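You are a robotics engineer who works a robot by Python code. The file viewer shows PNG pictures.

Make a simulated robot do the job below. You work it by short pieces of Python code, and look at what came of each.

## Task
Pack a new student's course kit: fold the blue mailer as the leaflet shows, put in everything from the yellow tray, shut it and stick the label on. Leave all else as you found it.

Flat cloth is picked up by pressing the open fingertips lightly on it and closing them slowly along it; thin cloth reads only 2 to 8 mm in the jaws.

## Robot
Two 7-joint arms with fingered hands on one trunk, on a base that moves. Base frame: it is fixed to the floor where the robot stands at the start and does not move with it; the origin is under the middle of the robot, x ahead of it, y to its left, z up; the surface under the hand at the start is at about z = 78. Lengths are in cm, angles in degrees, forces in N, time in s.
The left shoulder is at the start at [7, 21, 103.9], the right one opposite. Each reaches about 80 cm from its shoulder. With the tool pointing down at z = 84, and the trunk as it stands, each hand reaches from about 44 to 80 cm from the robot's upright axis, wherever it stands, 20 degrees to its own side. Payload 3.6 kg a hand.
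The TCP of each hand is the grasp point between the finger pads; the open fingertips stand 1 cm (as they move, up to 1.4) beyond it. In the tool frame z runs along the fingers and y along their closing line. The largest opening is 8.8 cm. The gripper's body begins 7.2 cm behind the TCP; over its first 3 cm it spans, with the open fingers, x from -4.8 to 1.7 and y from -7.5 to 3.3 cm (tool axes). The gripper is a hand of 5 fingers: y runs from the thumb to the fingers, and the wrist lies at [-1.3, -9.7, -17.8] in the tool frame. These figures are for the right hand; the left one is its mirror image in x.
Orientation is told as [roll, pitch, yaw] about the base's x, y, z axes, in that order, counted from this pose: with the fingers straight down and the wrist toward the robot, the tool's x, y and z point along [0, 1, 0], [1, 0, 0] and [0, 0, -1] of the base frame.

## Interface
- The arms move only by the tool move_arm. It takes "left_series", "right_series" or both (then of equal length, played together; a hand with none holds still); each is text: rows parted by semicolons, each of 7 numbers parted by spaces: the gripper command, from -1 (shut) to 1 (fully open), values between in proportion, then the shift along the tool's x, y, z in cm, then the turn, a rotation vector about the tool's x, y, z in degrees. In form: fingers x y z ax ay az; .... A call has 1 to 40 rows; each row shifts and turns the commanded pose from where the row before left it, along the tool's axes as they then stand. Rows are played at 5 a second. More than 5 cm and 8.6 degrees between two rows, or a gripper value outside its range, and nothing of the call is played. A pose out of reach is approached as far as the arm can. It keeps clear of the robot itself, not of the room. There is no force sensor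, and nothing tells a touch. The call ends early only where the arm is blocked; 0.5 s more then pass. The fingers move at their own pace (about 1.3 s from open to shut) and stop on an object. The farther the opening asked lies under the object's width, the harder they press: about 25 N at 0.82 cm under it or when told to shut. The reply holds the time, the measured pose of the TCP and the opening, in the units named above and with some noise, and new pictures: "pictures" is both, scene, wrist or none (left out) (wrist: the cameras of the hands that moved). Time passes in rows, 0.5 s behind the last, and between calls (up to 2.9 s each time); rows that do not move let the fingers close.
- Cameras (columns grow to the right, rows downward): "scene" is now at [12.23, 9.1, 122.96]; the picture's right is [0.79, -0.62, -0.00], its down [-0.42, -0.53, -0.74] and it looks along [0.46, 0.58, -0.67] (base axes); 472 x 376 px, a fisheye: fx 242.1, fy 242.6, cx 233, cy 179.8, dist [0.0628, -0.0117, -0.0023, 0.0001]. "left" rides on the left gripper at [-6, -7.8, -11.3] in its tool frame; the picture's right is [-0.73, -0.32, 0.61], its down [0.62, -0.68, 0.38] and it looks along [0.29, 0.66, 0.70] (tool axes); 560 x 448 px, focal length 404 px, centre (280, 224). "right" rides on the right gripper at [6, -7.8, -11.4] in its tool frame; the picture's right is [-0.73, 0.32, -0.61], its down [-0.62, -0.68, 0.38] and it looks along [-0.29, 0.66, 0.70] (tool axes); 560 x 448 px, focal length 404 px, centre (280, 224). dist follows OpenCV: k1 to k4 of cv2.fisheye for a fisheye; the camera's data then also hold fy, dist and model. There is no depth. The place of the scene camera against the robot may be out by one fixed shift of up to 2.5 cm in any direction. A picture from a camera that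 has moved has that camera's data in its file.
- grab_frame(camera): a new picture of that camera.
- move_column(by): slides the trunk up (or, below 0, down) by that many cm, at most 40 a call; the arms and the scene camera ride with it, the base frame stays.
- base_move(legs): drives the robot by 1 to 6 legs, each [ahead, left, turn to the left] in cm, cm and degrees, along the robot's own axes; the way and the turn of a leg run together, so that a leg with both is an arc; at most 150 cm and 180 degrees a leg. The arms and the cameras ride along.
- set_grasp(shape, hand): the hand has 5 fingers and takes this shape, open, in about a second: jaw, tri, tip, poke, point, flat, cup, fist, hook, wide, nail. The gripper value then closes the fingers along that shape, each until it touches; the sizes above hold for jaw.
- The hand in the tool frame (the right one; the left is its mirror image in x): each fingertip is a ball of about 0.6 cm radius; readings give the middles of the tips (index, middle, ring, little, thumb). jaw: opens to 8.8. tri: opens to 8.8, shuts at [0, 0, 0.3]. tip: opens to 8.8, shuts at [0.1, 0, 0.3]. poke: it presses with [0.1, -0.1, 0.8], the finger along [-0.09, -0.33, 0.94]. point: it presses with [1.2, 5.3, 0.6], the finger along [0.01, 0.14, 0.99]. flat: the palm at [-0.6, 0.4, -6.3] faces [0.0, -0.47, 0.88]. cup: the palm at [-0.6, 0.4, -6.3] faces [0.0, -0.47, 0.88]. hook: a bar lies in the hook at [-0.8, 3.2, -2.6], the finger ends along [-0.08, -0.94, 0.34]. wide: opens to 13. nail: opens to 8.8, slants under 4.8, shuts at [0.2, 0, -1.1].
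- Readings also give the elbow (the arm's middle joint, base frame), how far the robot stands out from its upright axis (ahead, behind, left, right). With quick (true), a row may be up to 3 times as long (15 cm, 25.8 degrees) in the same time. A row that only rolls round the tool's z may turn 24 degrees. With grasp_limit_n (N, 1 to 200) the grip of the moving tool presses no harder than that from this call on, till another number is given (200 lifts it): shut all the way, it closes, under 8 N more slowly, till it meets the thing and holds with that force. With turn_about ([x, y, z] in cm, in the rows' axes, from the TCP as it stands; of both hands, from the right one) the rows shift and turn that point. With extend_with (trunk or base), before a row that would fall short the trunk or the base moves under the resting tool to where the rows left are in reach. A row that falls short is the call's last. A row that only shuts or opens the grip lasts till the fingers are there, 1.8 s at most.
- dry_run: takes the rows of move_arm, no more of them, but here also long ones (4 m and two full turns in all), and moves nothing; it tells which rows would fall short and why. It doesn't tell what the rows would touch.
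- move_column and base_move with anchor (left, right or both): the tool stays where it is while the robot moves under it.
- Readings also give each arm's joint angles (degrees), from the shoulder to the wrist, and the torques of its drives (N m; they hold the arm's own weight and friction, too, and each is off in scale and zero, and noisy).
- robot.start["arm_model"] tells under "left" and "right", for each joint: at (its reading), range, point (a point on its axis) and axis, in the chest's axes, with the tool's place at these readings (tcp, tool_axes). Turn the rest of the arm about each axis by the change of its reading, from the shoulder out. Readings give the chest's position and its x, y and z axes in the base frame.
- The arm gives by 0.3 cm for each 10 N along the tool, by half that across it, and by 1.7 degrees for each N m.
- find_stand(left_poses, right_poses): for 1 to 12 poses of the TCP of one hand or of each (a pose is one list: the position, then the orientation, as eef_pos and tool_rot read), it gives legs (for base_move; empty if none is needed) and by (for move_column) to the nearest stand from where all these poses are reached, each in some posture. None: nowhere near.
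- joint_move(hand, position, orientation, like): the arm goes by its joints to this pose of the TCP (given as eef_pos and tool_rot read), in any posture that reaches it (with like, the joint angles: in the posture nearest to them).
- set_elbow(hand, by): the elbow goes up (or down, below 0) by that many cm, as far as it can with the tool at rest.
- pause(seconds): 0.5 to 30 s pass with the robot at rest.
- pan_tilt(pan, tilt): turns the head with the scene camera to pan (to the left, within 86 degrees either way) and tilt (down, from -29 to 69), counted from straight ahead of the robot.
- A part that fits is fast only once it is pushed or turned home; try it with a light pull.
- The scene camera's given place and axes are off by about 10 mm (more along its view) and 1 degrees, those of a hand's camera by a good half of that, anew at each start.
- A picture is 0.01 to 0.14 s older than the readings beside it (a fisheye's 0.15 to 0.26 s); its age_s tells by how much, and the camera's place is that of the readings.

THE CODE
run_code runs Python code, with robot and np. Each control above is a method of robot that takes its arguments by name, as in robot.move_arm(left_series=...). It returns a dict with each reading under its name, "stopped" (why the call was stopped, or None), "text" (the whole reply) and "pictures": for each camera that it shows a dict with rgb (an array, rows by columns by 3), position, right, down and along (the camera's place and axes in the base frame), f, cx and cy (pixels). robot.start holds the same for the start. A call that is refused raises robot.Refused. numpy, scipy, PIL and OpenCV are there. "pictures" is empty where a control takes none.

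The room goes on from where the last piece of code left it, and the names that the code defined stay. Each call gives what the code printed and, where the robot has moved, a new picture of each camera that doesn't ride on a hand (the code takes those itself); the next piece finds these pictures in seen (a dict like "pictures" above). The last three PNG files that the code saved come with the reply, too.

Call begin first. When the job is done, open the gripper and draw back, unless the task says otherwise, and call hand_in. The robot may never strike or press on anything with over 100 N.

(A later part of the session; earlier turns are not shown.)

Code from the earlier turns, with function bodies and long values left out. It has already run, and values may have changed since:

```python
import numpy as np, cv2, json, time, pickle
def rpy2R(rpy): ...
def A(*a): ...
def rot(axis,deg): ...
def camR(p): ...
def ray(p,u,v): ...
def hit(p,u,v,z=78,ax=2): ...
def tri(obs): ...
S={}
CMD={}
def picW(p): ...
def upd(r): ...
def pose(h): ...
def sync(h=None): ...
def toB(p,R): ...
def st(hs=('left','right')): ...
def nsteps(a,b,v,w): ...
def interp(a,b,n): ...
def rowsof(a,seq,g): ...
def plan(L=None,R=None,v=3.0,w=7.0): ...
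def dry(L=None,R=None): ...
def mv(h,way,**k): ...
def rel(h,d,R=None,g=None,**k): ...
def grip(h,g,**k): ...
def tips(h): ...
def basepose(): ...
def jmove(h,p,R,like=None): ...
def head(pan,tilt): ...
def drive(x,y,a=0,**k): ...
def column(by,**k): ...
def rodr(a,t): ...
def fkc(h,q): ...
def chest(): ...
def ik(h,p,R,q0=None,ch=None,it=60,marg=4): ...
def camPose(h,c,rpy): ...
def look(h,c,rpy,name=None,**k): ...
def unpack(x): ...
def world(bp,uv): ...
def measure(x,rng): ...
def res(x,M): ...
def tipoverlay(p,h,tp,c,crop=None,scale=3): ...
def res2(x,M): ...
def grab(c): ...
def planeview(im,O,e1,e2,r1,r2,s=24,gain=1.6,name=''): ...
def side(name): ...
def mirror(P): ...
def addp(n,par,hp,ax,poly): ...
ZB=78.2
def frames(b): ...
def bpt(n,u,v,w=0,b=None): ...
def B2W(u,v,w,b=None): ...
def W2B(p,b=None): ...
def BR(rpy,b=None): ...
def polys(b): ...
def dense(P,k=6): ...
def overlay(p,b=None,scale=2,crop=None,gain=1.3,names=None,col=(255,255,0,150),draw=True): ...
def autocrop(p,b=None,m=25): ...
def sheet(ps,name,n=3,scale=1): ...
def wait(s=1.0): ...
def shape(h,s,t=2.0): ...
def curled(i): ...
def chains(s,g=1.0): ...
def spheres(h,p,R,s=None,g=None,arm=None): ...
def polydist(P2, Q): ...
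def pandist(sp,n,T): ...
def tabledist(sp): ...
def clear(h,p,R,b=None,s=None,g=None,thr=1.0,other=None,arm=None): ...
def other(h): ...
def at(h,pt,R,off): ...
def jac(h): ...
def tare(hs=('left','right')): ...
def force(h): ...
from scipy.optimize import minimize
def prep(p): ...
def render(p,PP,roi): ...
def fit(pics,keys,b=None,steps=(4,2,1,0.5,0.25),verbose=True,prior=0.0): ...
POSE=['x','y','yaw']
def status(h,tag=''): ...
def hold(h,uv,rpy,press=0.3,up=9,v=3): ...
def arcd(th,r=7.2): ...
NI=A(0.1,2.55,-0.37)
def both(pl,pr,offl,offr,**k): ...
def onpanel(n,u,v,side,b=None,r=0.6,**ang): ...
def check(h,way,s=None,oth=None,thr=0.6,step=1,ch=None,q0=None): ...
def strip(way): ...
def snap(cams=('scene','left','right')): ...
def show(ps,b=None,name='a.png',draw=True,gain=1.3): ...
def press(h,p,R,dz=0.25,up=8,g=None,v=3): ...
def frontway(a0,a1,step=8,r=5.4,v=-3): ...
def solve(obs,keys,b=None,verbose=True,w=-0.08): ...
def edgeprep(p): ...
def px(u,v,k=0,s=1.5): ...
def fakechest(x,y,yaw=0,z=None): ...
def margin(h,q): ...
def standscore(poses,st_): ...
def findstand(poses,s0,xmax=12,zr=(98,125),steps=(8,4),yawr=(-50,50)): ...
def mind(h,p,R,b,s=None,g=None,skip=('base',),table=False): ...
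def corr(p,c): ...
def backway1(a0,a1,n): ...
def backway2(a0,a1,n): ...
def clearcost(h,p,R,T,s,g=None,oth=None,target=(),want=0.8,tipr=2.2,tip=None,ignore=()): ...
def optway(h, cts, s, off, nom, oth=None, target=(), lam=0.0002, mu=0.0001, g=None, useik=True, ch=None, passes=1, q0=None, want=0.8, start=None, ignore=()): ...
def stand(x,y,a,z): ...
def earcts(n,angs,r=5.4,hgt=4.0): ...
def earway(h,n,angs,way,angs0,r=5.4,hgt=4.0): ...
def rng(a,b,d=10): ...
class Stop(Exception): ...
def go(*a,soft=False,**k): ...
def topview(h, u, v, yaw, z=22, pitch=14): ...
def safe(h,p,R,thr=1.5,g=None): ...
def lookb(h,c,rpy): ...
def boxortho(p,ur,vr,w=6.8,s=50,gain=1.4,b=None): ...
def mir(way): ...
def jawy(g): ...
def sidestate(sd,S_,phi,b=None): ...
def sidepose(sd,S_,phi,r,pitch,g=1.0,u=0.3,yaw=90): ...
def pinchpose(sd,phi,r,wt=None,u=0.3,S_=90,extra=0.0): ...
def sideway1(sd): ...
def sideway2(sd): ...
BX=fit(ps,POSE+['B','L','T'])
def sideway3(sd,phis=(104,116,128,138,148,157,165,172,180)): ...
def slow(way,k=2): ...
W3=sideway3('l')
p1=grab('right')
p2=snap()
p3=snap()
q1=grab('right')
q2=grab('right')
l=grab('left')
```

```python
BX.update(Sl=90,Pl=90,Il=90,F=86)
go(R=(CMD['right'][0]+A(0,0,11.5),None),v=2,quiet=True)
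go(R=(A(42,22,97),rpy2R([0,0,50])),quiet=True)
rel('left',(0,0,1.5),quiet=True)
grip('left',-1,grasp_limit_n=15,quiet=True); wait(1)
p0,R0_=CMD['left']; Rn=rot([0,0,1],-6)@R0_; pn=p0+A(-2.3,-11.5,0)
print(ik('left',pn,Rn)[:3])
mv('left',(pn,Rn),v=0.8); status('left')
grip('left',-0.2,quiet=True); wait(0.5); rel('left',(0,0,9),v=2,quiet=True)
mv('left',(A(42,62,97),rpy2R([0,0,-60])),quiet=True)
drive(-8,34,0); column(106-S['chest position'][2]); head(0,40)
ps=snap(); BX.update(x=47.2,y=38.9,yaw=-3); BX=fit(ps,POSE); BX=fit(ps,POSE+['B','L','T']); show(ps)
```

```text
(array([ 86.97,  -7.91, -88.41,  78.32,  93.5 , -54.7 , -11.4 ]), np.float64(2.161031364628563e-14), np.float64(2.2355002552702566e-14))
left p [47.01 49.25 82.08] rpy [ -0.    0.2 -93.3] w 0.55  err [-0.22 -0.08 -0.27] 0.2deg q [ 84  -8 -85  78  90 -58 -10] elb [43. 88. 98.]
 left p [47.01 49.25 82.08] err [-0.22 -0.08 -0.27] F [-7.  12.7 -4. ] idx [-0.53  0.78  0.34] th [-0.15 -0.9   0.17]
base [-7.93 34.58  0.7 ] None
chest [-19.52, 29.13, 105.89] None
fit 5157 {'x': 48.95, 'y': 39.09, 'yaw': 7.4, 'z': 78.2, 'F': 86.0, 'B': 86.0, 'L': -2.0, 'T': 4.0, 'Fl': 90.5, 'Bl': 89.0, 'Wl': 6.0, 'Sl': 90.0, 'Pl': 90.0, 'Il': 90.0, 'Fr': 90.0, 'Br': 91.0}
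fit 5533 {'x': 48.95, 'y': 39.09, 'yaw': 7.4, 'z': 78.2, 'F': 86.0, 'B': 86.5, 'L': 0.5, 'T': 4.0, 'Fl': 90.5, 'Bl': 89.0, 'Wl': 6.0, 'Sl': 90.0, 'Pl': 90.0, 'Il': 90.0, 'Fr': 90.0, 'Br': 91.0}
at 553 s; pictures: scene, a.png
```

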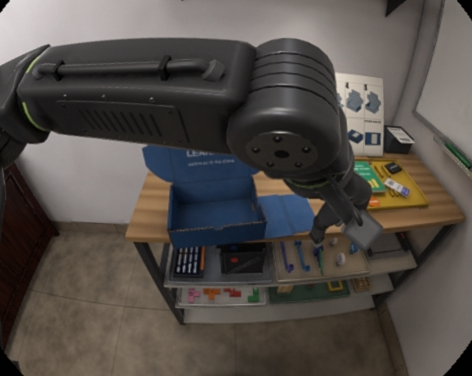

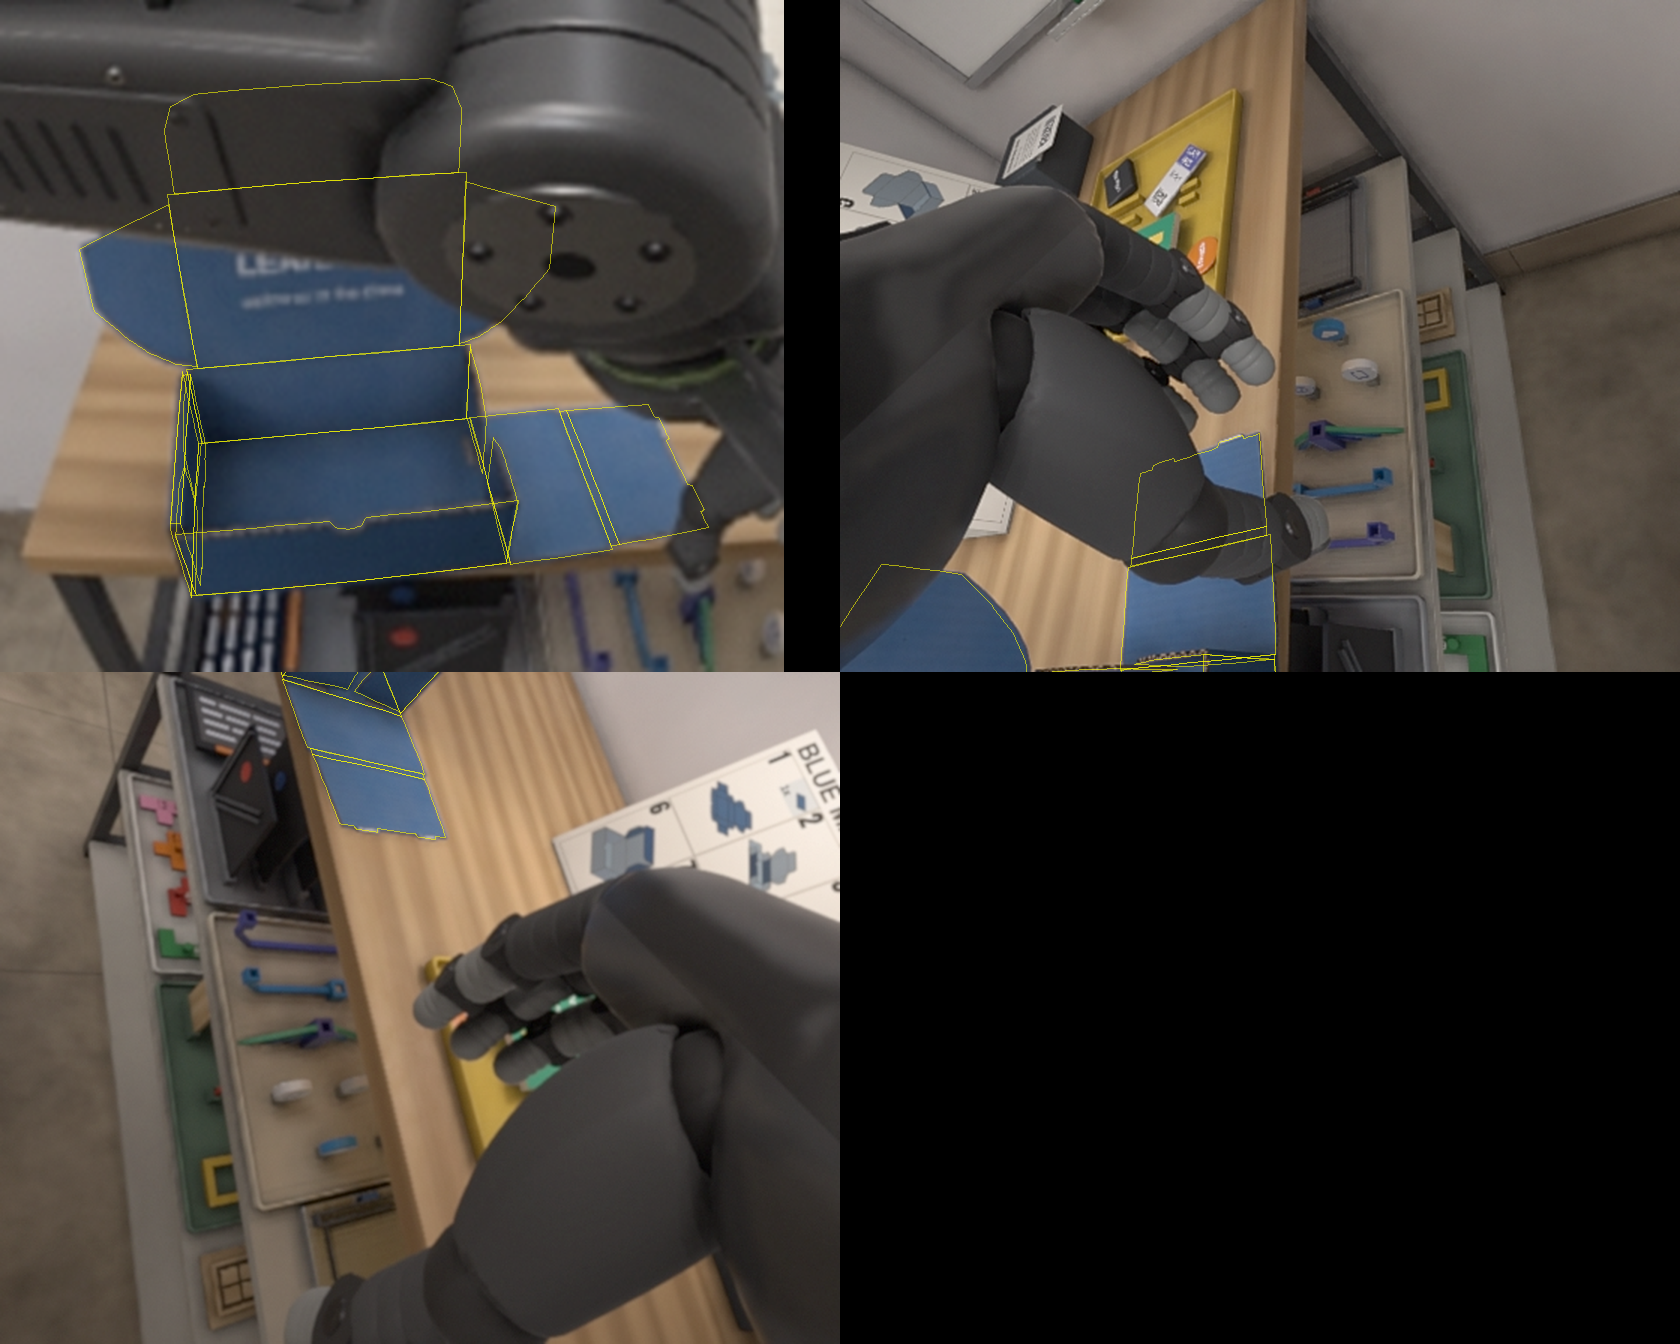

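```python
st()
go(L=(A(38,60,100),rpy2R([0,0,-45])),R=(A(44,4,96),rpy2R([0,0,25])),quiet=True)
shape('right','nail',0); grip('right',0.0,quiet=True); wait(1)
RR=rpy2R([0,6,8]); P=B2W(7.8,-22,-0.2); print(P); p=at('right',P,RR,NI)
print(clear('right',p,RR,thr=2),ik('right',p,RR)[:3])
mv('right',[(p+A(0,0,8),RR),(p+A(0,0,0.8),RR)],quiet=True); tare(['right'])
mv('right',(p+A(0,0,-0.13),RR),quiet=True,v=0.5); status('right')
mv('right',(p+A(-6.2,0,-0.13),RR),quiet=True,v=0.5); status('right')
rel('right',(1,0,0.3),quiet=True); rel('right',(0,-4,9),quiet=True)
ps=snap(); BX.update(x=47.6,yaw=-2); BX=fit(ps,POSE); show(ps); print(B2W(-6.7,-22,0))
```

```text
left p [ 26.81  22.41 101.68] rpy [ -0.1   0.1 -62.2] w 3.49  err [ 0.01 -0.    0.05] 0.0deg q [118  16 -88 116  92 -58  46] elb [ 26.  61. 120.]
right p [ 25.52 -17.56 101.58] rpy [ 0.1  0.1 47.9] w 6.92  err [-0.01 -0.1  -0.16] 0.0deg q [ 43 116 -40  91 142 -79 -65] elb [ -8. -15. 116.]
[59.5  18.27 78.  ]
{'Ir': 'thumb 0.5', 'table': 'index 0.1'} (array([-62.  , 143.  ,  34.93,  96.77,  69.14, -23.02,  69.03]), np.float64(7.229622252568945), np.float64(8.926587655707827))
NOTE: ['right hand out of reach, approached as far as the arm can: row 8 (row 8: joint 1, 2 at its end (1 is at the shoulder); short by 2.4 cm and 2.0 degrees)']
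STOPPED: None
right p [55.5  16.19 86.99] rpy [0.2 5.1 9.9] w 4.38  err [-1.47 -1.62  8.29] 2.1deg q [-66 146  51  84  92 -42  42] elb [ 24.  -1. 115.]
Traceback (most recent call last):
  File "code68", line 7, in <module>
    mv('right',[(p+A(0,0,8),RR),(p+A(0,0,0.8),RR)],quiet=True); tare(['right'])
    ~~^^^^^^^^^^^^^^^^^^^^^^^^^^^^^^^^^^^^^^^^^^^^^^^^^^^^^^^^
  File "code53", line 6, in go
    if not ok and not soft: raise Stop('move stopped')
                            ^^^^^^^^^^^^^^^^^^^^^^^^^^
Stop: move stopped
at 563 s; pictures: scene
```

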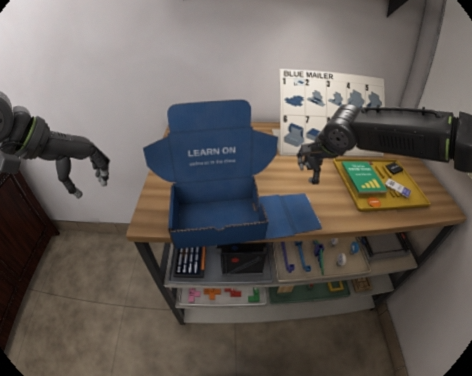

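```python
NQ=A(85,45,-95,95,85,-50,15)
def reset(h,p,R):
    q=ik(h,p,R,NQ); print(q[:3]); jmove(h,p,R,like=q[0])
mv('right',(A(42,6,100),rpy2R([0,0,25])),soft=True)
reset('right',A(42,6,100),rpy2R([0,0,30]))
```

```text
right p [ 42.2    5.96 100.08] rpy [ 0.2  0.3 25.1] w 4.38  err [ 0.2  -0.04  0.08] 0.4deg q [-36 112  48 111 102 -57  14] elb [  9. -14. 116.]
(array([108.57,  72.53, -89.74, 109.43,  95.89, -68.43,   8.88]), np.float64(1.778575899402738e-14), np.float64(7.237234903511256e-14))
right p [41.95  5.92 99.92] rpy [ 0.   0.2 30.1] w 4.38  err [0. 0. 0.] 0.0deg q [100  73 -81 110  94 -70   9] elb [ 10. -15. 109.]
at 569 s; pictures: scene
```

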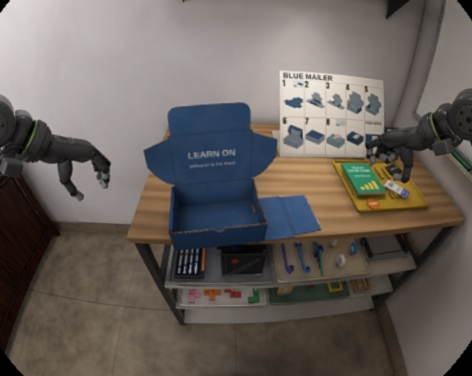

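```python
print(ik('right',p,RR)[:3])
mv('right',[(p+A(0,0,8),RR),(p+A(0,0,0.8),RR)],quiet=True); tare(['right'])
mv('right',(p+A(0,0,-0.13),RR),quiet=True,v=0.5); status('right')
mv('right',(p+A(-6.2,0,-0.13),RR),quiet=True,v=0.5); status('right')
rel('right',(1,0,0.3),quiet=True); rel('right',(0,-4,9),quiet=True)
ps=snap(); BX.update(x=47.6,yaw=-2); BX=fit(ps,POSE); show(ps); print(B2W(-6.7,-22,0))
```

```text
(array([ 79.1 ,  33.49, -90.39,  73.74,  63.24, -56.24,  40.32]), np.float64(2.864289338439558e-14), np.float64(2.637166817012702e-14))
 right p [57.22 17.74 77.99] err [ 0.25 -0.07  0.22] F [ 0.6  0.9 -0.6] idx [ 0.02  2.8  -1.09] th [ 0.13 -2.9  -1.24]
 right p [51.   17.88 77.83] err [0.24 0.07 0.06] F [0.8 0.5 0.7] idx [-0.05  2.78 -1.13] th [ 0.13 -2.9  -1.24]
fit 18892 {'x': 47.6, 'y': 40.21, 'yaw': -2.0, 'z': 78.2, 'F': 86.0, 'B': 86.5, 'L': 0.5, 'T': 4.0, 'Fl': 90.5, 'Bl': 89.0, 'Wl': 6.0, 'Sl': 90.0, 'Pl': 90.0, 'Il': 90.0, 'Fr': 90.0, 'Br': 91.0}
[40.14 18.46 78.2 ]
at 578 s; pictures: scene, a.png
```

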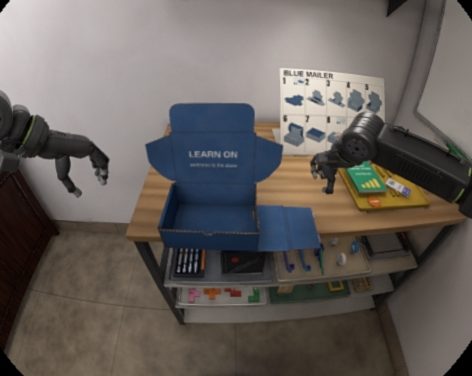

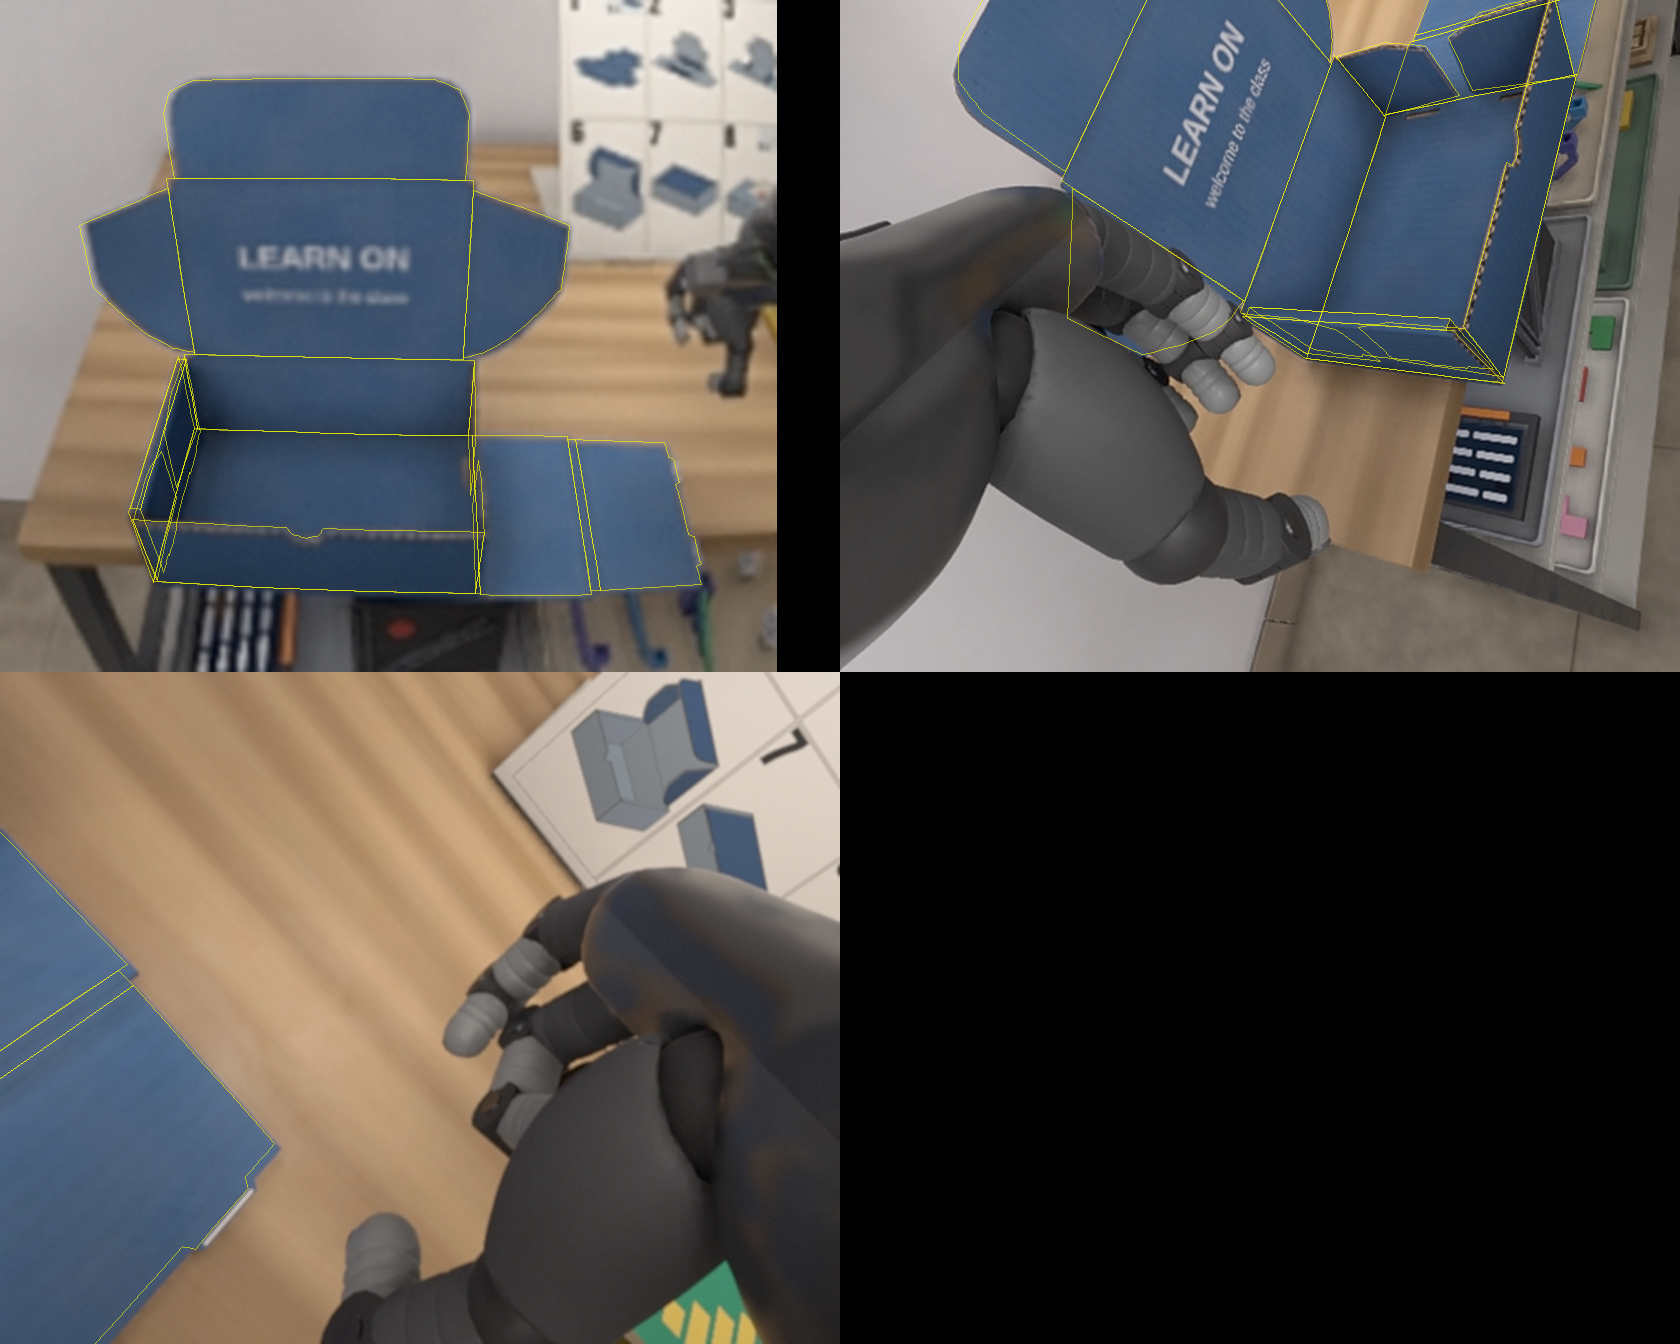

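```python
shape('right','jaw',0)
def sideway1r():
    w=[]
    for S_,phi,pitch,u,yaw in [(-8,0,-66,-5.2,20),(0,5,-66,-5.2,20),(10,12,-66,-5.2,22),(20,18,-64,-5.0,30),(30,20,-58,-4.4,45),(40,20,-52,-3.2,60),(50,20,-44,-1.8,75),(60,20,-37,-0.5,86),(70,20,-31,0.3,90),(80,20,-26,0.3,90),(90,20,-22,0.3,90)]:
        w.append(sidepose('r',S_,phi,5.0,pitch,u=u,yaw=yaw))
    return w
Rh=BR((0,0,-78)); Ph=B2W(0.0,4.0,0.95)
oth=spheres('left',Ph,Rh,'jaw',0.6); print(clear('left',Ph,Rh,s='jaw',g=0.6,thr=2))
W=sideway1r()+sideway2('r')+sideway3('r')
s=findstand({'right':[W[0],W[4],W[7],W[10],W[17],W[-1]],'left':[(Ph,Rh)]},(-6,28,0,104),xmax=6,yawr=(-10,20))
check('right',W,s='jaw',oth=oth,ch=fakechest(*s),q0=A(20,40,-50,100,40,-50,20),thr=0.5)
```

```text
{'base': 'middle 0.1', 'Fl': 'thumb 1.8', 'Il': 'thumb 1.4', 'table': 'middle 0.3'}
stand [  2.  36.   0. 104.] 9.4
0 [39.1 17.  71.2] ik 0.0 0.0 [-39  12   2 116 -19  30  30] {'Ir': 'middle -0.7'}
1 [39.1 16.7 73.4] ik 0.0 0.0 [-40  15   2 121 -15  26  29] {'Ir': 'ring -0.7'}
2 [39.1 16.9 76.4] ik 0.0 0.0 [-41  19   3 127 -13  21  30] {'Ir': 'middle -0.6'}
3 [39.2 17.3 79.1] ik 0.0 0.0 [-41  31   3 131 -11  17  37] {'Ir': 'index -0.7'}
4 [39.7 17.6 81.5] ik 0.0 0.0 [-39  53   6 132  -8  17  51] {'Ir': 'index -0.6'}
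5 [41.2 18.  83.6] ik 0.0 0.0 [-27  73  -1 127  -3  24  60] {'Ir': 'index -0.5'}
6 [43.2 18.6 85.6] ik 0.0 0.0 [ 17  77 -34 118 -23  37  88] {'Ir': 'index -0.2'}
7 [45.2 19.8 87.2] ik 0.0 0.0 [ 45  70 -52 110 -36  51 103] {'Ir': 'middle 0.0'}
8 [46.3 21.6 88.4] ik 0.0 0.0 [ 63  67 -67 108 -40  53 110] {'Ir': 'middle 0.0'}
9 [46.4 23.6 89.2] ik 0.0 0.0 [ 76  65 -78 110 -44  50 117] {'Ir': 'middle 0.0'}
10 [46.5 25.8 89.6] ik 0.0 0.0 [ 85  61 -87 111 -47  47 123] {'Ir': 'middle 0.0'}
11 [46.5 26.6 89.5] ik 0.0 0.0 [ 89  59 -91 112 -48  46 126] {'Ir': 'middle 0.0'}
12 [46.6 27.6 89.1] ik 0.0 0.0 [ 92  57 -94 112 -50  45 129] {'Ir': 'middle 0.0'}
13 [46.6 28.4 88.6] ik 0.0 0.0 [ 94  55 -97 112 -52  44 131] {'Ir': 'middle 0.0'}
14 [46.6 29.1 87.9] ik 0.0 0.0 [ 95  53 -99 112 -54  43 134] {'Ir': 'middle 0.0'}
15 [46.6 29.6 87.1] ik 0.0 0.0 [  96   51 -100  112  -57   43  136] {'Ir': 'middle 0.0'}
16 [46.6 29.9 86.2] ik 0.0 0.0 [  96   50 -102  111  -59   43  138] {'Ir': 'middle 0.0'}
17 [46.6 30.  85.3] ik 0.0 0.0 [  95   50 -101  111  -60   42  138] {'Ir': 'middle 0.0'}
18 [46.7 31.6 85. ] ik 0.0 0.0 [  93   48 -101  111  -59   39  137] {'Sr': 'thumb 0.2', 'Pr': 'thumb 0.3', 'Ir': 'middle 0.0'}
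19 [46.7 31.5 84.5] ik 0.0 0.0 [  99   44 -106  110  -65   43  146] {'Sr': 'thumb 0.1', 'Pr': 'thumb 0.1', 'Ir': 'middle 0.0'}
20 [46.7 31.3 83.7] ik 0.0 0.0 [ 100   42 -107  110  -68   45  149] {'Sr': 'thumb 0.0', 'Pr': 'thumb 0.0', 'Ir': 'middle 0.0'}
21 [46.7 31.1 82.9] ik 0.0 0.0 [  98   42 -106  110  -70   45  149] {'Fr': 'thumb 0.4', 'Sr': 'thumb -0.0', 'Pr': 'thumb 0.0', 'Ir': 'index -0.0'}
22 [46.7 30.8 82.2] ik 0.0 0.0 [  96   43 -105  110  -71   45  149] {'Fr': 'thumb 0.4', 'Sr': 'thumb 0.0', 'Pr': 'thumb 0.1', 'Ir': 'index -0.0'}
23 [46.7 30.6 81.7] ik 0.0 0.0 [  94   44 -104  110  -72   46  149] {'Fr': 'thumb 0.4', 'Sr': 'thumb 0.1', 'Pr': 'thumb 0.2', 'Ir': 'index -0.0'}
24 [46.7 30.3 81.3] ik 0.0 0.0 [  93   44 -103  110  -73   46  148] {'Fr': 'thumb 0.4', 'Sr': 'thumb 0.1', 'Pr': 'thumb 0.4', 'Ir': 'index -0.1'}
25 [46.6 30.  81.1] ik 0.0 0.0 [  92   45 -102  110  -73   46  148] {'Fr': 'thumb 0.4', 'Sr': 'thumb 0.0', 'Pr': 'thumb 0.5', 'Ir': 'index -0.1'}
26 [46.6 29.7 80.8] ik 0.0 0.0 [  91   45 -101  110  -74   47  148] {'Fr': 'thumb 0.3', 'Br': 'ring 0.4', 'Sr': 'thumb 0.0', 'Pr': 'little 0.4', 'Ir': 'index -0.1'}
at 579 s; pictures: scene
```

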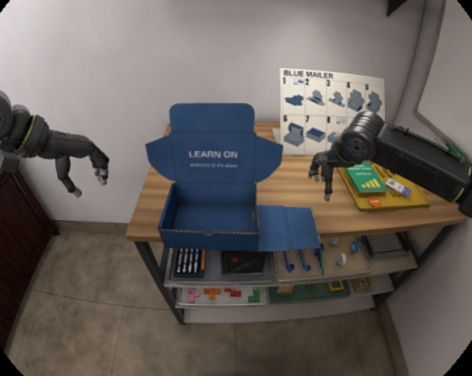

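```python
WA=[sidepose('r',S_,phi,5.0,pitch,u=u,yaw=yaw) for S_,phi,pitch,u,yaw in [(-8,0,-62,-5.2,22),(0,5,-62,-5.2,22),(10,12,-62,-5.2,24),(20,18,-58,-5.0,30),(30,20,-50,-4.6,38),(42,20,-42,-4.2,46),(54,20,-35,-3.8,54),(66,20,-28,-3.4,60),(78,20,-24,-3.0,64)]]
q=A(*S['right_joint angles'])
appr=[(A(40,12,92),rpy2R([0,-20,25])),(WA[0][0]+A(-7,-2,10),rpy2R([0,-45,22])),(WA[0][0]+A(-6,-2,0),WA[0][1]),WA[0][:2]]
check('right',appr+WA,oth=oth,thr=0.5)
dry(R=appr+strip(WA))
```

```text
0 [40. 12. 92.] ik 0.0 0.0 [ 79  82 -79 134  55 -43  42] {}
1 [31.8 14.8 81.3] ik 0.69 1.6 [ 30  83 -81 140 -62 -46 119] {}
2 [32.8 14.8 71.3] ik 0.0 0.0 [  6  63 -68 112 -99 -58 139] {}
3 [38.8 16.8 71.3] ik 0.0 0.0 [ 11  55 -64 106 -96 -49 138] {'Ir': 'middle 0.2'}
4 [38.8 16.8 71.3] ik 0.0 0.0 [ 11  55 -63 106 -96 -49 138] {'Ir': 'middle -0.7'}
5 [38.8 16.5 73.6] ik 0.0 0.0 [  9  57 -60 111 -94 -47 136] {'Ir': 'middle -0.7'}
6 [38.8 16.7 76.5] ik 0.0 0.0 [  8  60 -56 116 -91 -43 134] {'Ir': 'index -0.6'}
7 [38.8 17.1 79.4] ik 0.0 0.0 [  8  65 -51 122 -85 -33 133] {'Ir': 'middle -0.7'}
8 [38.9 17.6 82. ] ik 0.0 0.0 [  2  66 -33 126 -62 -12 116] {'Ir': 'index -0.6'}
9 [39.3 18.6 84.6] ik 0.0 0.0 [ 35  75 -60 127 -23  -7  90] {'Ir': 'index -0.7'}
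10 [39.9 20.  86.7] ik 0.0 0.0 [  94   73 -115  124    8   -1   71] {'Ir': 'index -0.7'}
11 [40.5 21.9 88.4] ik 0.0 0.0 [ 120   61 -138  121    3    4   87] {'Ir': 'index -0.6'}
12 [41.2 24.2 89.3] ik 0.0 0.0 [ 123   53 -139  118  -10    7  104] {'Ir': 'index -0.5'}
every row is in reach
right fingertips at the last pose, as now bent (base frame): [[29.9, 42.0, 91.1], [31.3, 41.8, 91.1], [32.6, 41.4, 91.2], [33.8, 40.5, 92.5], [29.3, 33.0, 87.3]]
at 579 s; pictures: scene
```

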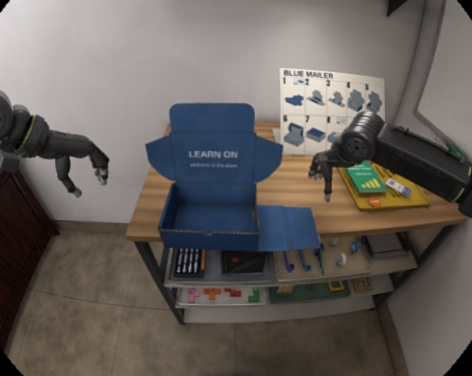

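```python
rel('right',(0,0,6),quiet=True)
drive(-15,32,0)
check('right',appr[1:]+WA,oth=oth,thr=0.0,step=2); print(ik('left',Ph,Rh)[:3])
press('left',Ph,Rh,dz=0.6,up=11.5,g=0.6)
mv('right',appr,quiet=True); tare(['right'])
mv('right',strip(WA),v=1.2); status('left')
rel('right',(-3,-9,1),v=1.5)
ps=snap(); b=dict(BX); b.update(Sr=50,Pr=3,Ir=3); b=fit(ps,['Sr',{'Pr':1,'Ir':1}]+POSE,b); show(ps,b)
```

```text
base [-15.49  31.84  -0.6 ] None
0 [31.8 14.8 81.3] ik 0.0 0.0 [ 38  72 -76 133 -41 -41 103] {}
2 [38.8 16.8 71.3] ik 0.0 0.0 [ 22  46 -66  96 -93 -43 139] {}
4 [38.8 16.5 73.6] ik 0.0 0.0 [ 20  48 -62 101 -90 -40 135] {'Ir': 'middle -0.7'}
6 [38.8 17.1 79.4] ik 0.0 0.0 [ 14  50 -44 111 -79 -18 125] {'Ir': 'middle -0.7'}
8 [39.3 18.6 84.6] ik 0.0 0.0 [ 59  64 -79 114 -11  -6  83] {'Ir': 'index -0.7'}
10 [40.5 21.9 88.4] ik 0.0 0.0 [ 109   50 -126  105   -7    9  100] {'Ir': 'index -0.6'}
11 [41.2 24.2 89.3] ik 0.0 0.0 [ 111   44 -126  100  -19   14  115] {'Ir': 'index -0.5'}
(array([ 77.14,  28.57, -80.85,  55.94, 110.87, -65.17, -60.93]), np.float64(1.7763568394002505e-15), np.float64(2.5482050011594197e-14))
press left p [47.78 44.   79.26] err [ 0.04 -0.21  0.71] F [-1.   0.4 11.8] idx [-0.47  4.1   0.4 ] th [-0.01 -4.22  0.18]
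right p [41.34 24.1  89.5 ] rpy [ -0.1 -24.1  61.8] w 8.76  err [ 0.17 -0.07  0.16] 0.3deg q [ 106   46 -120  100  -32   15  126] elb [ 14.  -9. 111.]
 left p [47.88 43.89 79.2 ] err [ 0.14 -0.32  0.65] F [-0.3 -1.2 12.1] idx [-0.54  3.98  0.29] th [ 0.01 -3.68  0.27]
right p [38.12 15.12 90.39] rpy [ -0.2 -24.2  61.8] w 8.65  err [-0.05 -0.05  0.05] 0.4deg q [ 108   62 -119  105  -33   25  120] elb [  8. -15. 110.]
fit 18943 {'x': 47.6, 'y': 39.96, 'yaw': -2.1, 'z': 78.2, 'F': 86.0, 'B': 86.5, 'L': 0.5, 'T': 4.0, 'Fl': 90.5, 'Bl': 89.0, 'Wl': 6.0, 'Sl': 90.0, 'Pl': 90.0, 'Il': 90.0, 'Fr': 90.0, 'Br': 91.0, 'Sr': 47.5, 'Pr': 1.0, 'Ir': 1.0}
at 598 s; pictures: scene, a.png
```

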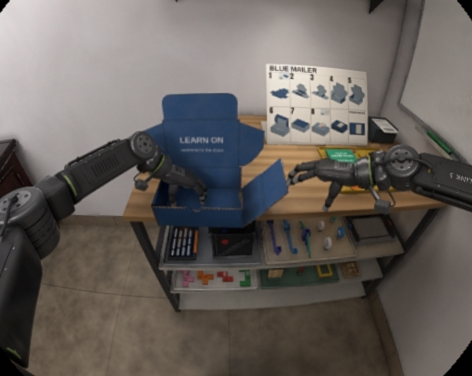

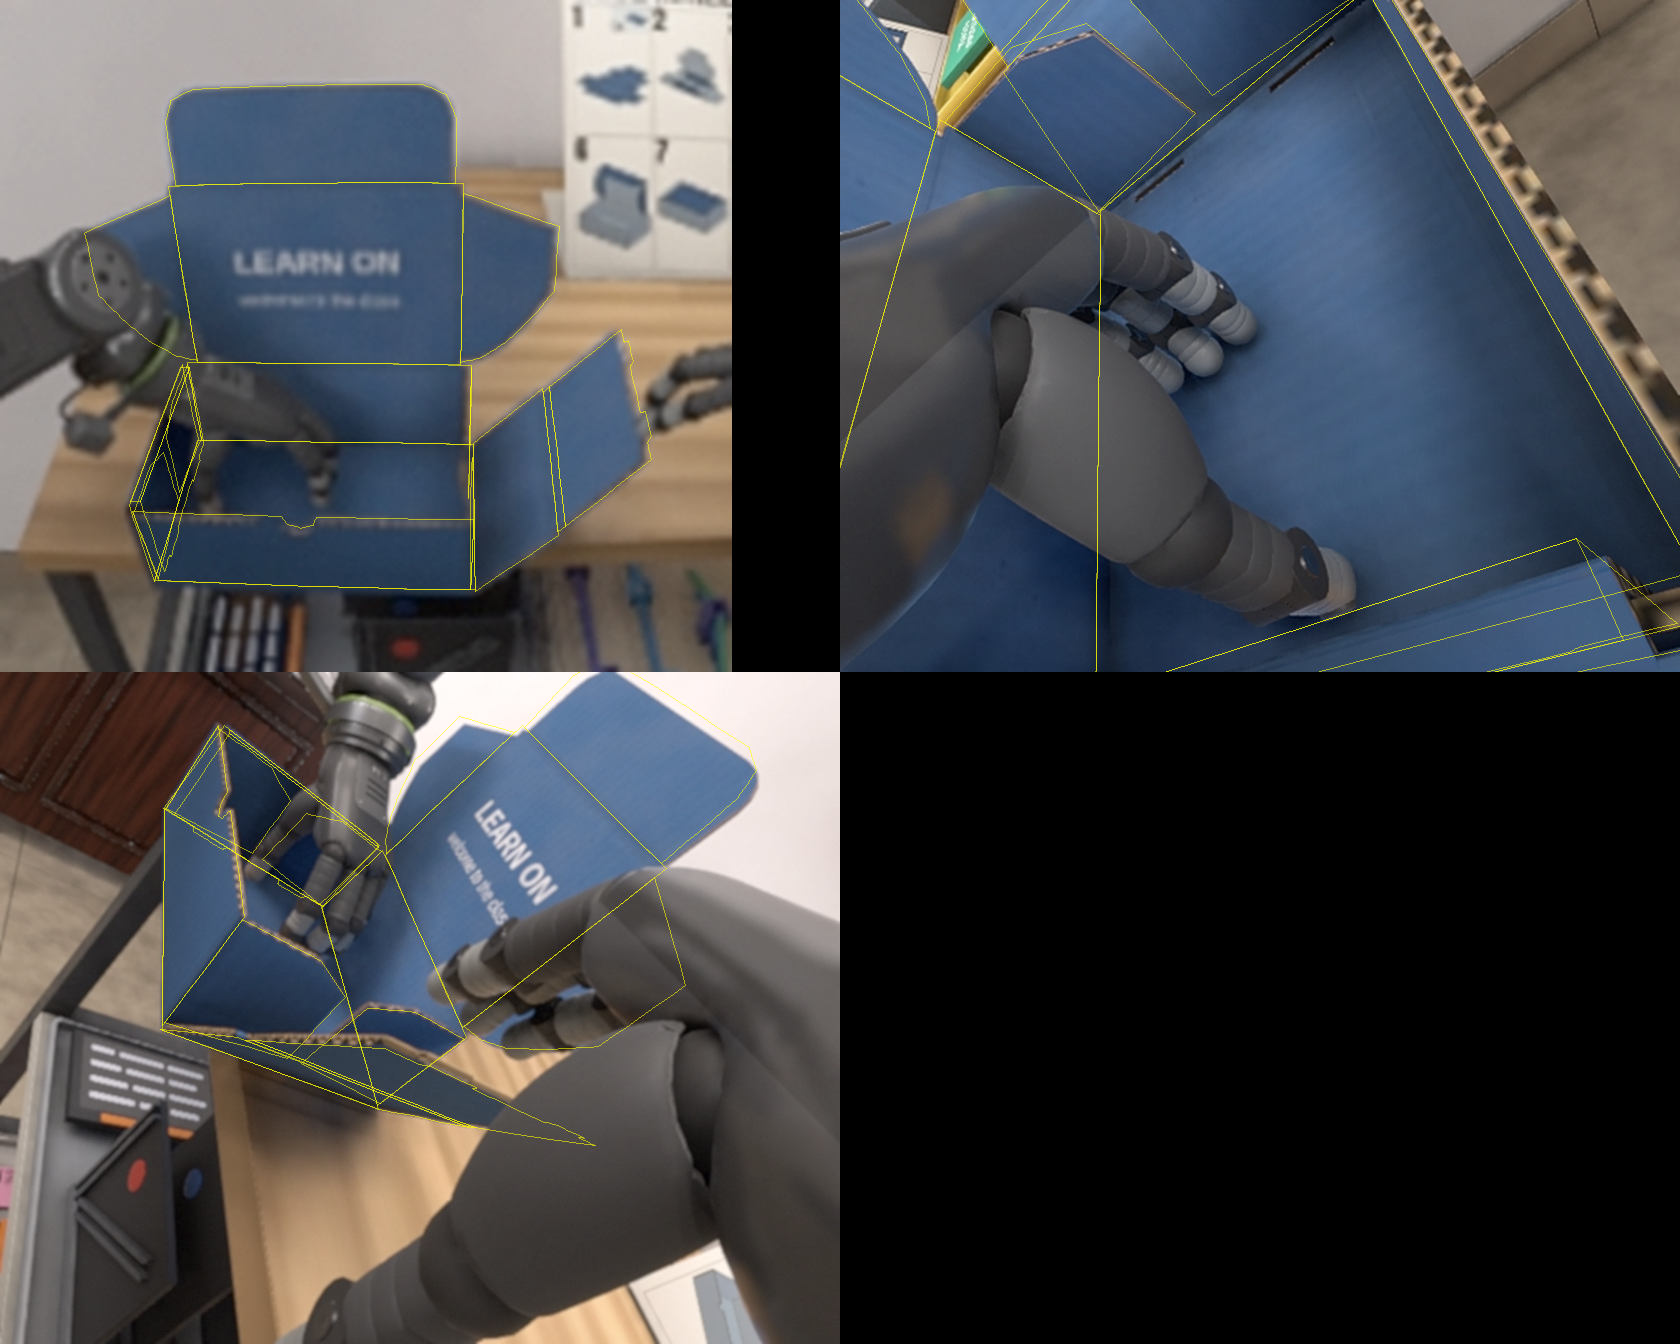

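```python
b2=solve([(ps[1],px(1302,65,1),'base',(-3.72,-10.2)),(ps[1],px(1160,180,1),'base',(3.72,-10.2))],['x','y'],b,w=0)
BX.update(Sr=47.5,Pr=1,Ir=1,y=40.1)
W1=[sidepose('r',S_,phi,5.0,pitch) for S_,phi,pitch in [(38,2,-42),(48,6,-40),(55,14,-38),(62,20,-35),(70,20,-31),(80,20,-26),(90,20,-22)]]
W2=sideway2('r'); W3=sideway3('r')
check('right',W1+W2+W3,oth=other('right'),thr=0.3,step=3)
for s in [(-15,32,0,106),(-6,32,0,106),(0,32,0,106),(0,24,0,104)]:
    print(s,standscore({'right':[W1[0],W1[-1],W2[-1],W3[-1]],'left':[(Ph,Rh)]},s))
```

```text
{'x': 47.33, 'y': 40.58} res [ 0.2 -0.7 -0.5  0.6]
0 [46.1 14.8 82.6] ik 0.4 1.8 [  77   33 -102   39    0   77   71] {'Ir': 'middle -0.7'}
3 [46.3 19.9 87.5] ik 0.0 0.0 [ 80  33 -89  50 -20  69  87] {'Ir': 'middle 0.0'}
6 [46.5 25.7 89.6] ik 0.0 0.0 [ 88  27 -93  56 -33  62 103] {'Ir': 'middle 0.0'}
9 [46.6 28.3 88.6] ik 0.0 0.0 [ 89  22 -95  54 -38  61 108] {'Ir': 'middle 0.0'}
12 [46.6 29.8 86.2] ik 0.0 0.0 [ 89  18 -96  52 -44  60 112] {'Ir': 'middle 0.0'}
15 [46.7 31.4 84.5] ik 0.0 0.0 [ 89  12 -98  48 -49  61 116] {'Sr': 'thumb 0.1', 'Pr': 'thumb 0.1', 'Ir': 'middle 0.0'}
18 [46.7 30.7 82.2] ik 0.0 0.0 [ 87  11 -98  47 -53  62 116] {'Sr': 'thumb 0.0', 'Pr': 'thumb 0.1', 'Ir': 'index -0.0'}
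21 [46.6 29.9 81.1] ik 0.0 0.0 [ 86  12 -98  47 -54  62 115] {'Sr': 'thumb 0.0', 'Ir': 'index -0.1'}
22 [46.6 29.6 80.8] ik 0.0 0.0 [ 86  13 -98  47 -54  62 115] {'Sr': 'thumb 0.0', 'Ir': 'index -0.1'}
(-15, 32, 0, 106) -0.9131226933053436
(-6, 32, 0, 106) 8.722619671800175
(0, 32, 0, 106) 16.238197256243524
(0, 24, 0, 104) 23.01968497816454
at 598 s; pictures: none, as the robot has not moved
```

```python
mv('left',(Ph+A(0,0,0.8),Rh),quiet=True); rel('right',(-4,0,4),quiet=True)
drive(-1,25,0,anchor='left'); st()
mv('right',(W1[0][0]+A(0,-4,3),W1[0][1]))
head(10,42); ps=snap(); b=fit([ps[2],ps[0]],POSE+['Sr','Wr']); show(ps,b)
```

```text
base [-0.34 25.11  0.1 ] None
left p [47.7  44.16 80.07] rpy [ -0.1   0.  -80.1] w 7.23  err [0. 0. 0.] 0.0deg q [ 82  60 -94 102 111 -53 -48] elb [ 24.  71. 103.]
right p [49.06  9.27 94.36] rpy [ -0.1 -24.1  62.6] w 8.65  err [0. 0. 0.] 0.0deg q [ 122   67 -126  115  -40   26  132] elb [ 19. -23. 112.]
right p [46.04 10.74 85.47] rpy [  0. -42.  88.] w 8.65  err [-0.08 -0.04 -0.15] 0.0deg q [  80   64 -102   98   -6   51   74] elb [ 22. -22. 103.]
fit 12415 {'x': 47.85, 'y': 40.35, 'yaw': -3.8, 'z': 78.2, 'F': 86.0, 'B': 86.5, 'L': 0.5, 'T': 4.0, 'Fl': 90.5, 'Bl': 89.0, 'Wl': 6.0, 'Sl': 90.0, 'Pl': 90.0, 'Il': 90.0, 'Fr': 90.0, 'Br': 91.0, 'Wr': 2.0, 'Sr': 47.5, 'Pr': 1.0, 'Ir': 1.0}
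at 608 s; pictures: scene, a.png
```

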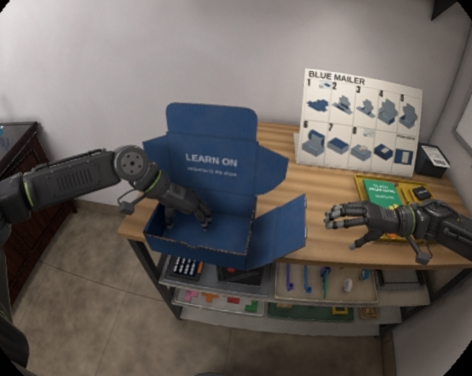

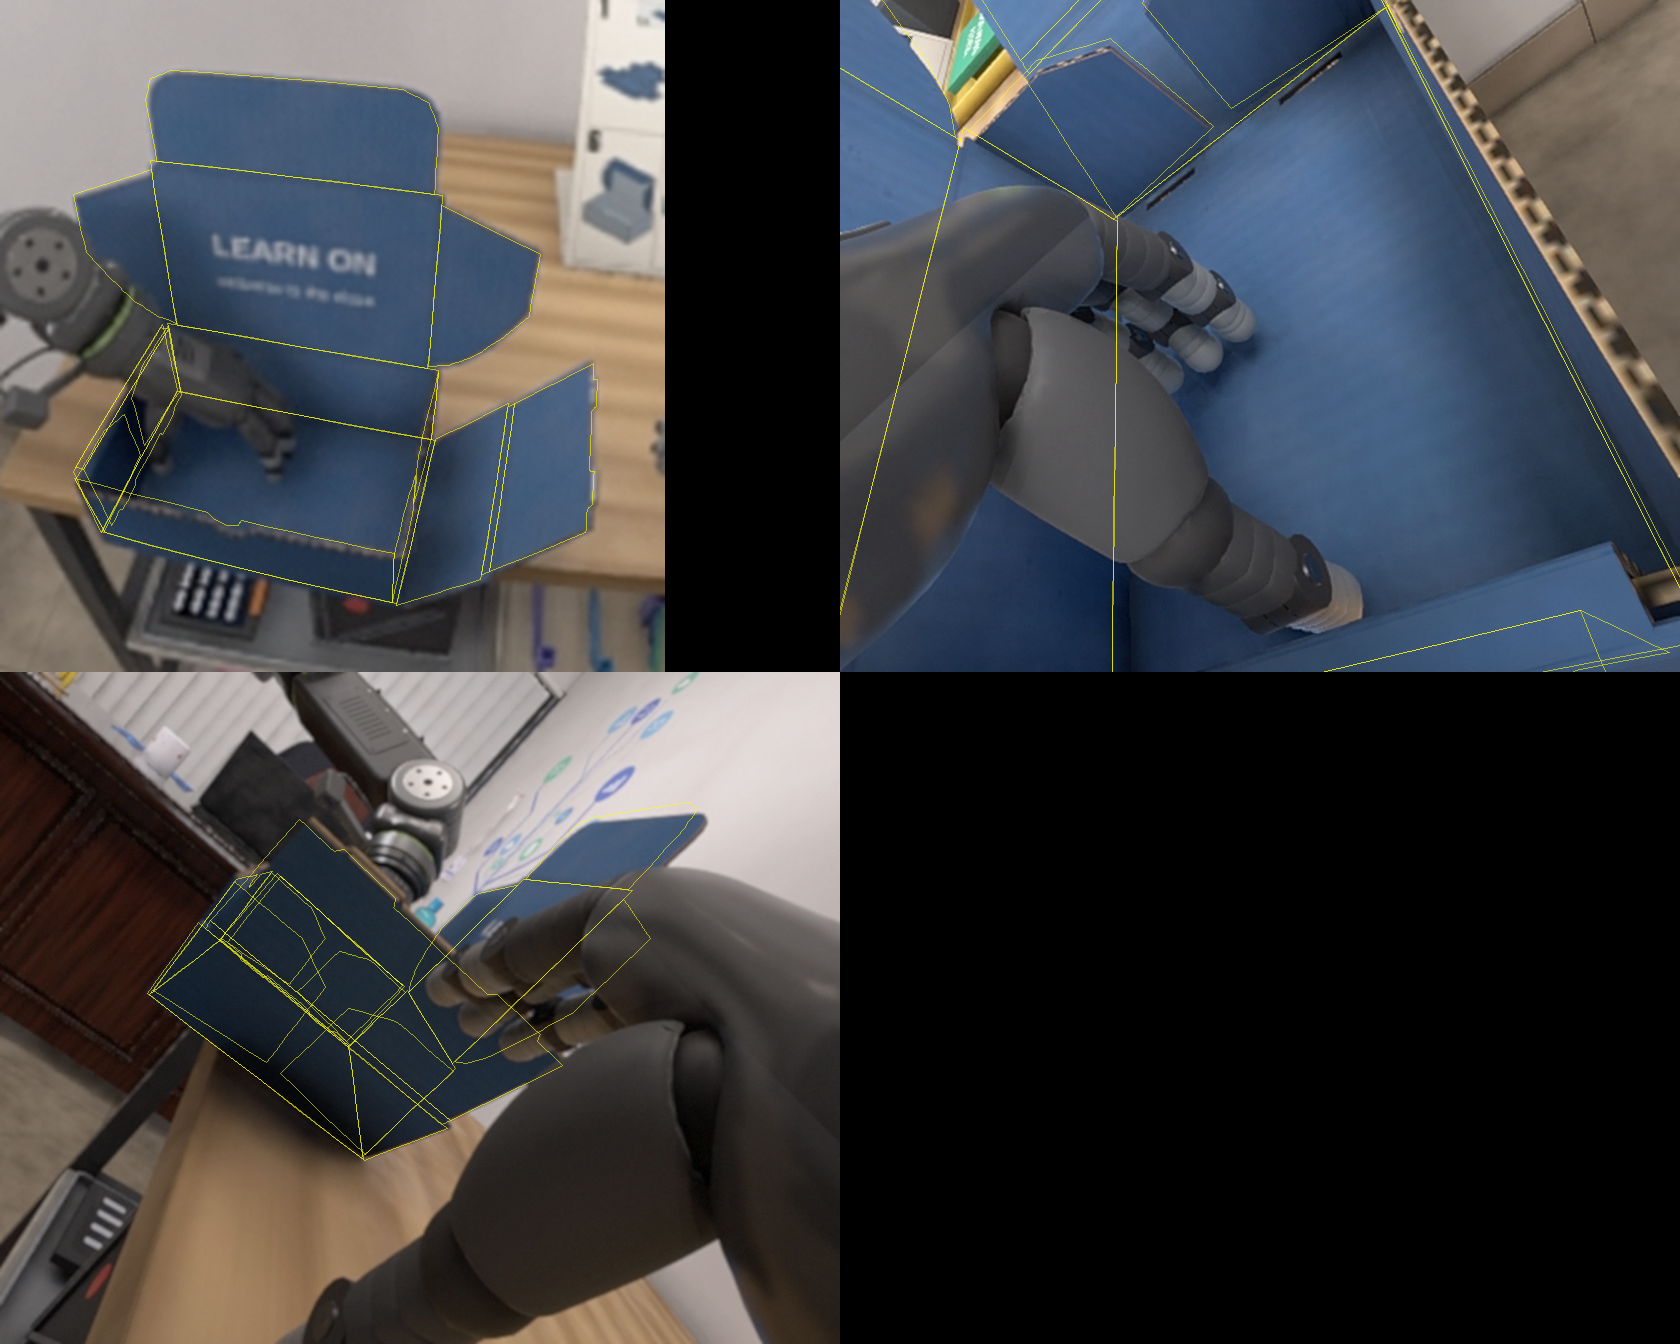

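```python
b2=solve([(ps[1],px(1311,78,1),'base',(-3.72,-10.2)),(ps[1],px(1171,189,1),'base',(3.72,-10.2)),(ps[1],px(1130,620,1),'base',(7.15,-10),(7.15,10)),
  (ps[2],px(150,993,2),'base',(-7.25,-10.8)),(ps[2],px(364,1160,2),'base',(7.25,-10.8))],POSE,BX,w=0)
def fit2(pics,keys,b=None):
    b=fit(pics,keys,b,verbose=False); rois=[autocrop(p,b,30 if p['cam']=='scene' else 80) for p in pics]
    sc=np.array([{'x':0.25,'y':0.25,'z':0.1,'yaw':0.8,'rx':0.6,'ry':0.6}.get(k,2.5) for k in keys]); x0=np.array([b[k] for k in keys])
    def cost(z):
        bb=dict(b); bb.update(zip(keys,x0+z*sc)); PP=polys(bb); c=0
        for p,r in zip(pics,rois):
            if r[2]<=r[0] or r[3]<=r[1]: continue
            sl=(slice(r[1],r[3]),slice(r[0],r[2])); c+=(np.abs(render(p,PP,r)-p['bm'][sl])*p['ok'][sl]).sum()*(4 if p['cam']=='scene' else 1)
        return c
    n=len(keys); s=minimize(cost,np.zeros(n),method='Nelder-Mead',options=dict(initial_simplex=np.vstack([np.zeros(n),2*np.eye(n)]),xatol=0.1,fatol=2,maxfev=500))
    b.update(zip(keys,[float(v) for v in x0+s.x*sc])); print('fit2',round(s.fun),{k:round(b[k],2) for k in keys}); return b
b3=fit2([ps[0],ps[2]],POSE+['Sr','B','L'],b2); show(ps,b2)
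```

```text
{'x': 47.45, 'y': 40.52, 'yaw': -1.35} res [-0.5 -0.5 -0.2  0.4 -0.8 -1.6  1.3  0.4 -2.1]
fit2 12003 {'x': 47.57, 'y': 40.38, 'yaw': -3.16, 'Sr': 47.57, 'B': 84.93, 'L': 0.5}
at 608 s; pictures: a.png
```

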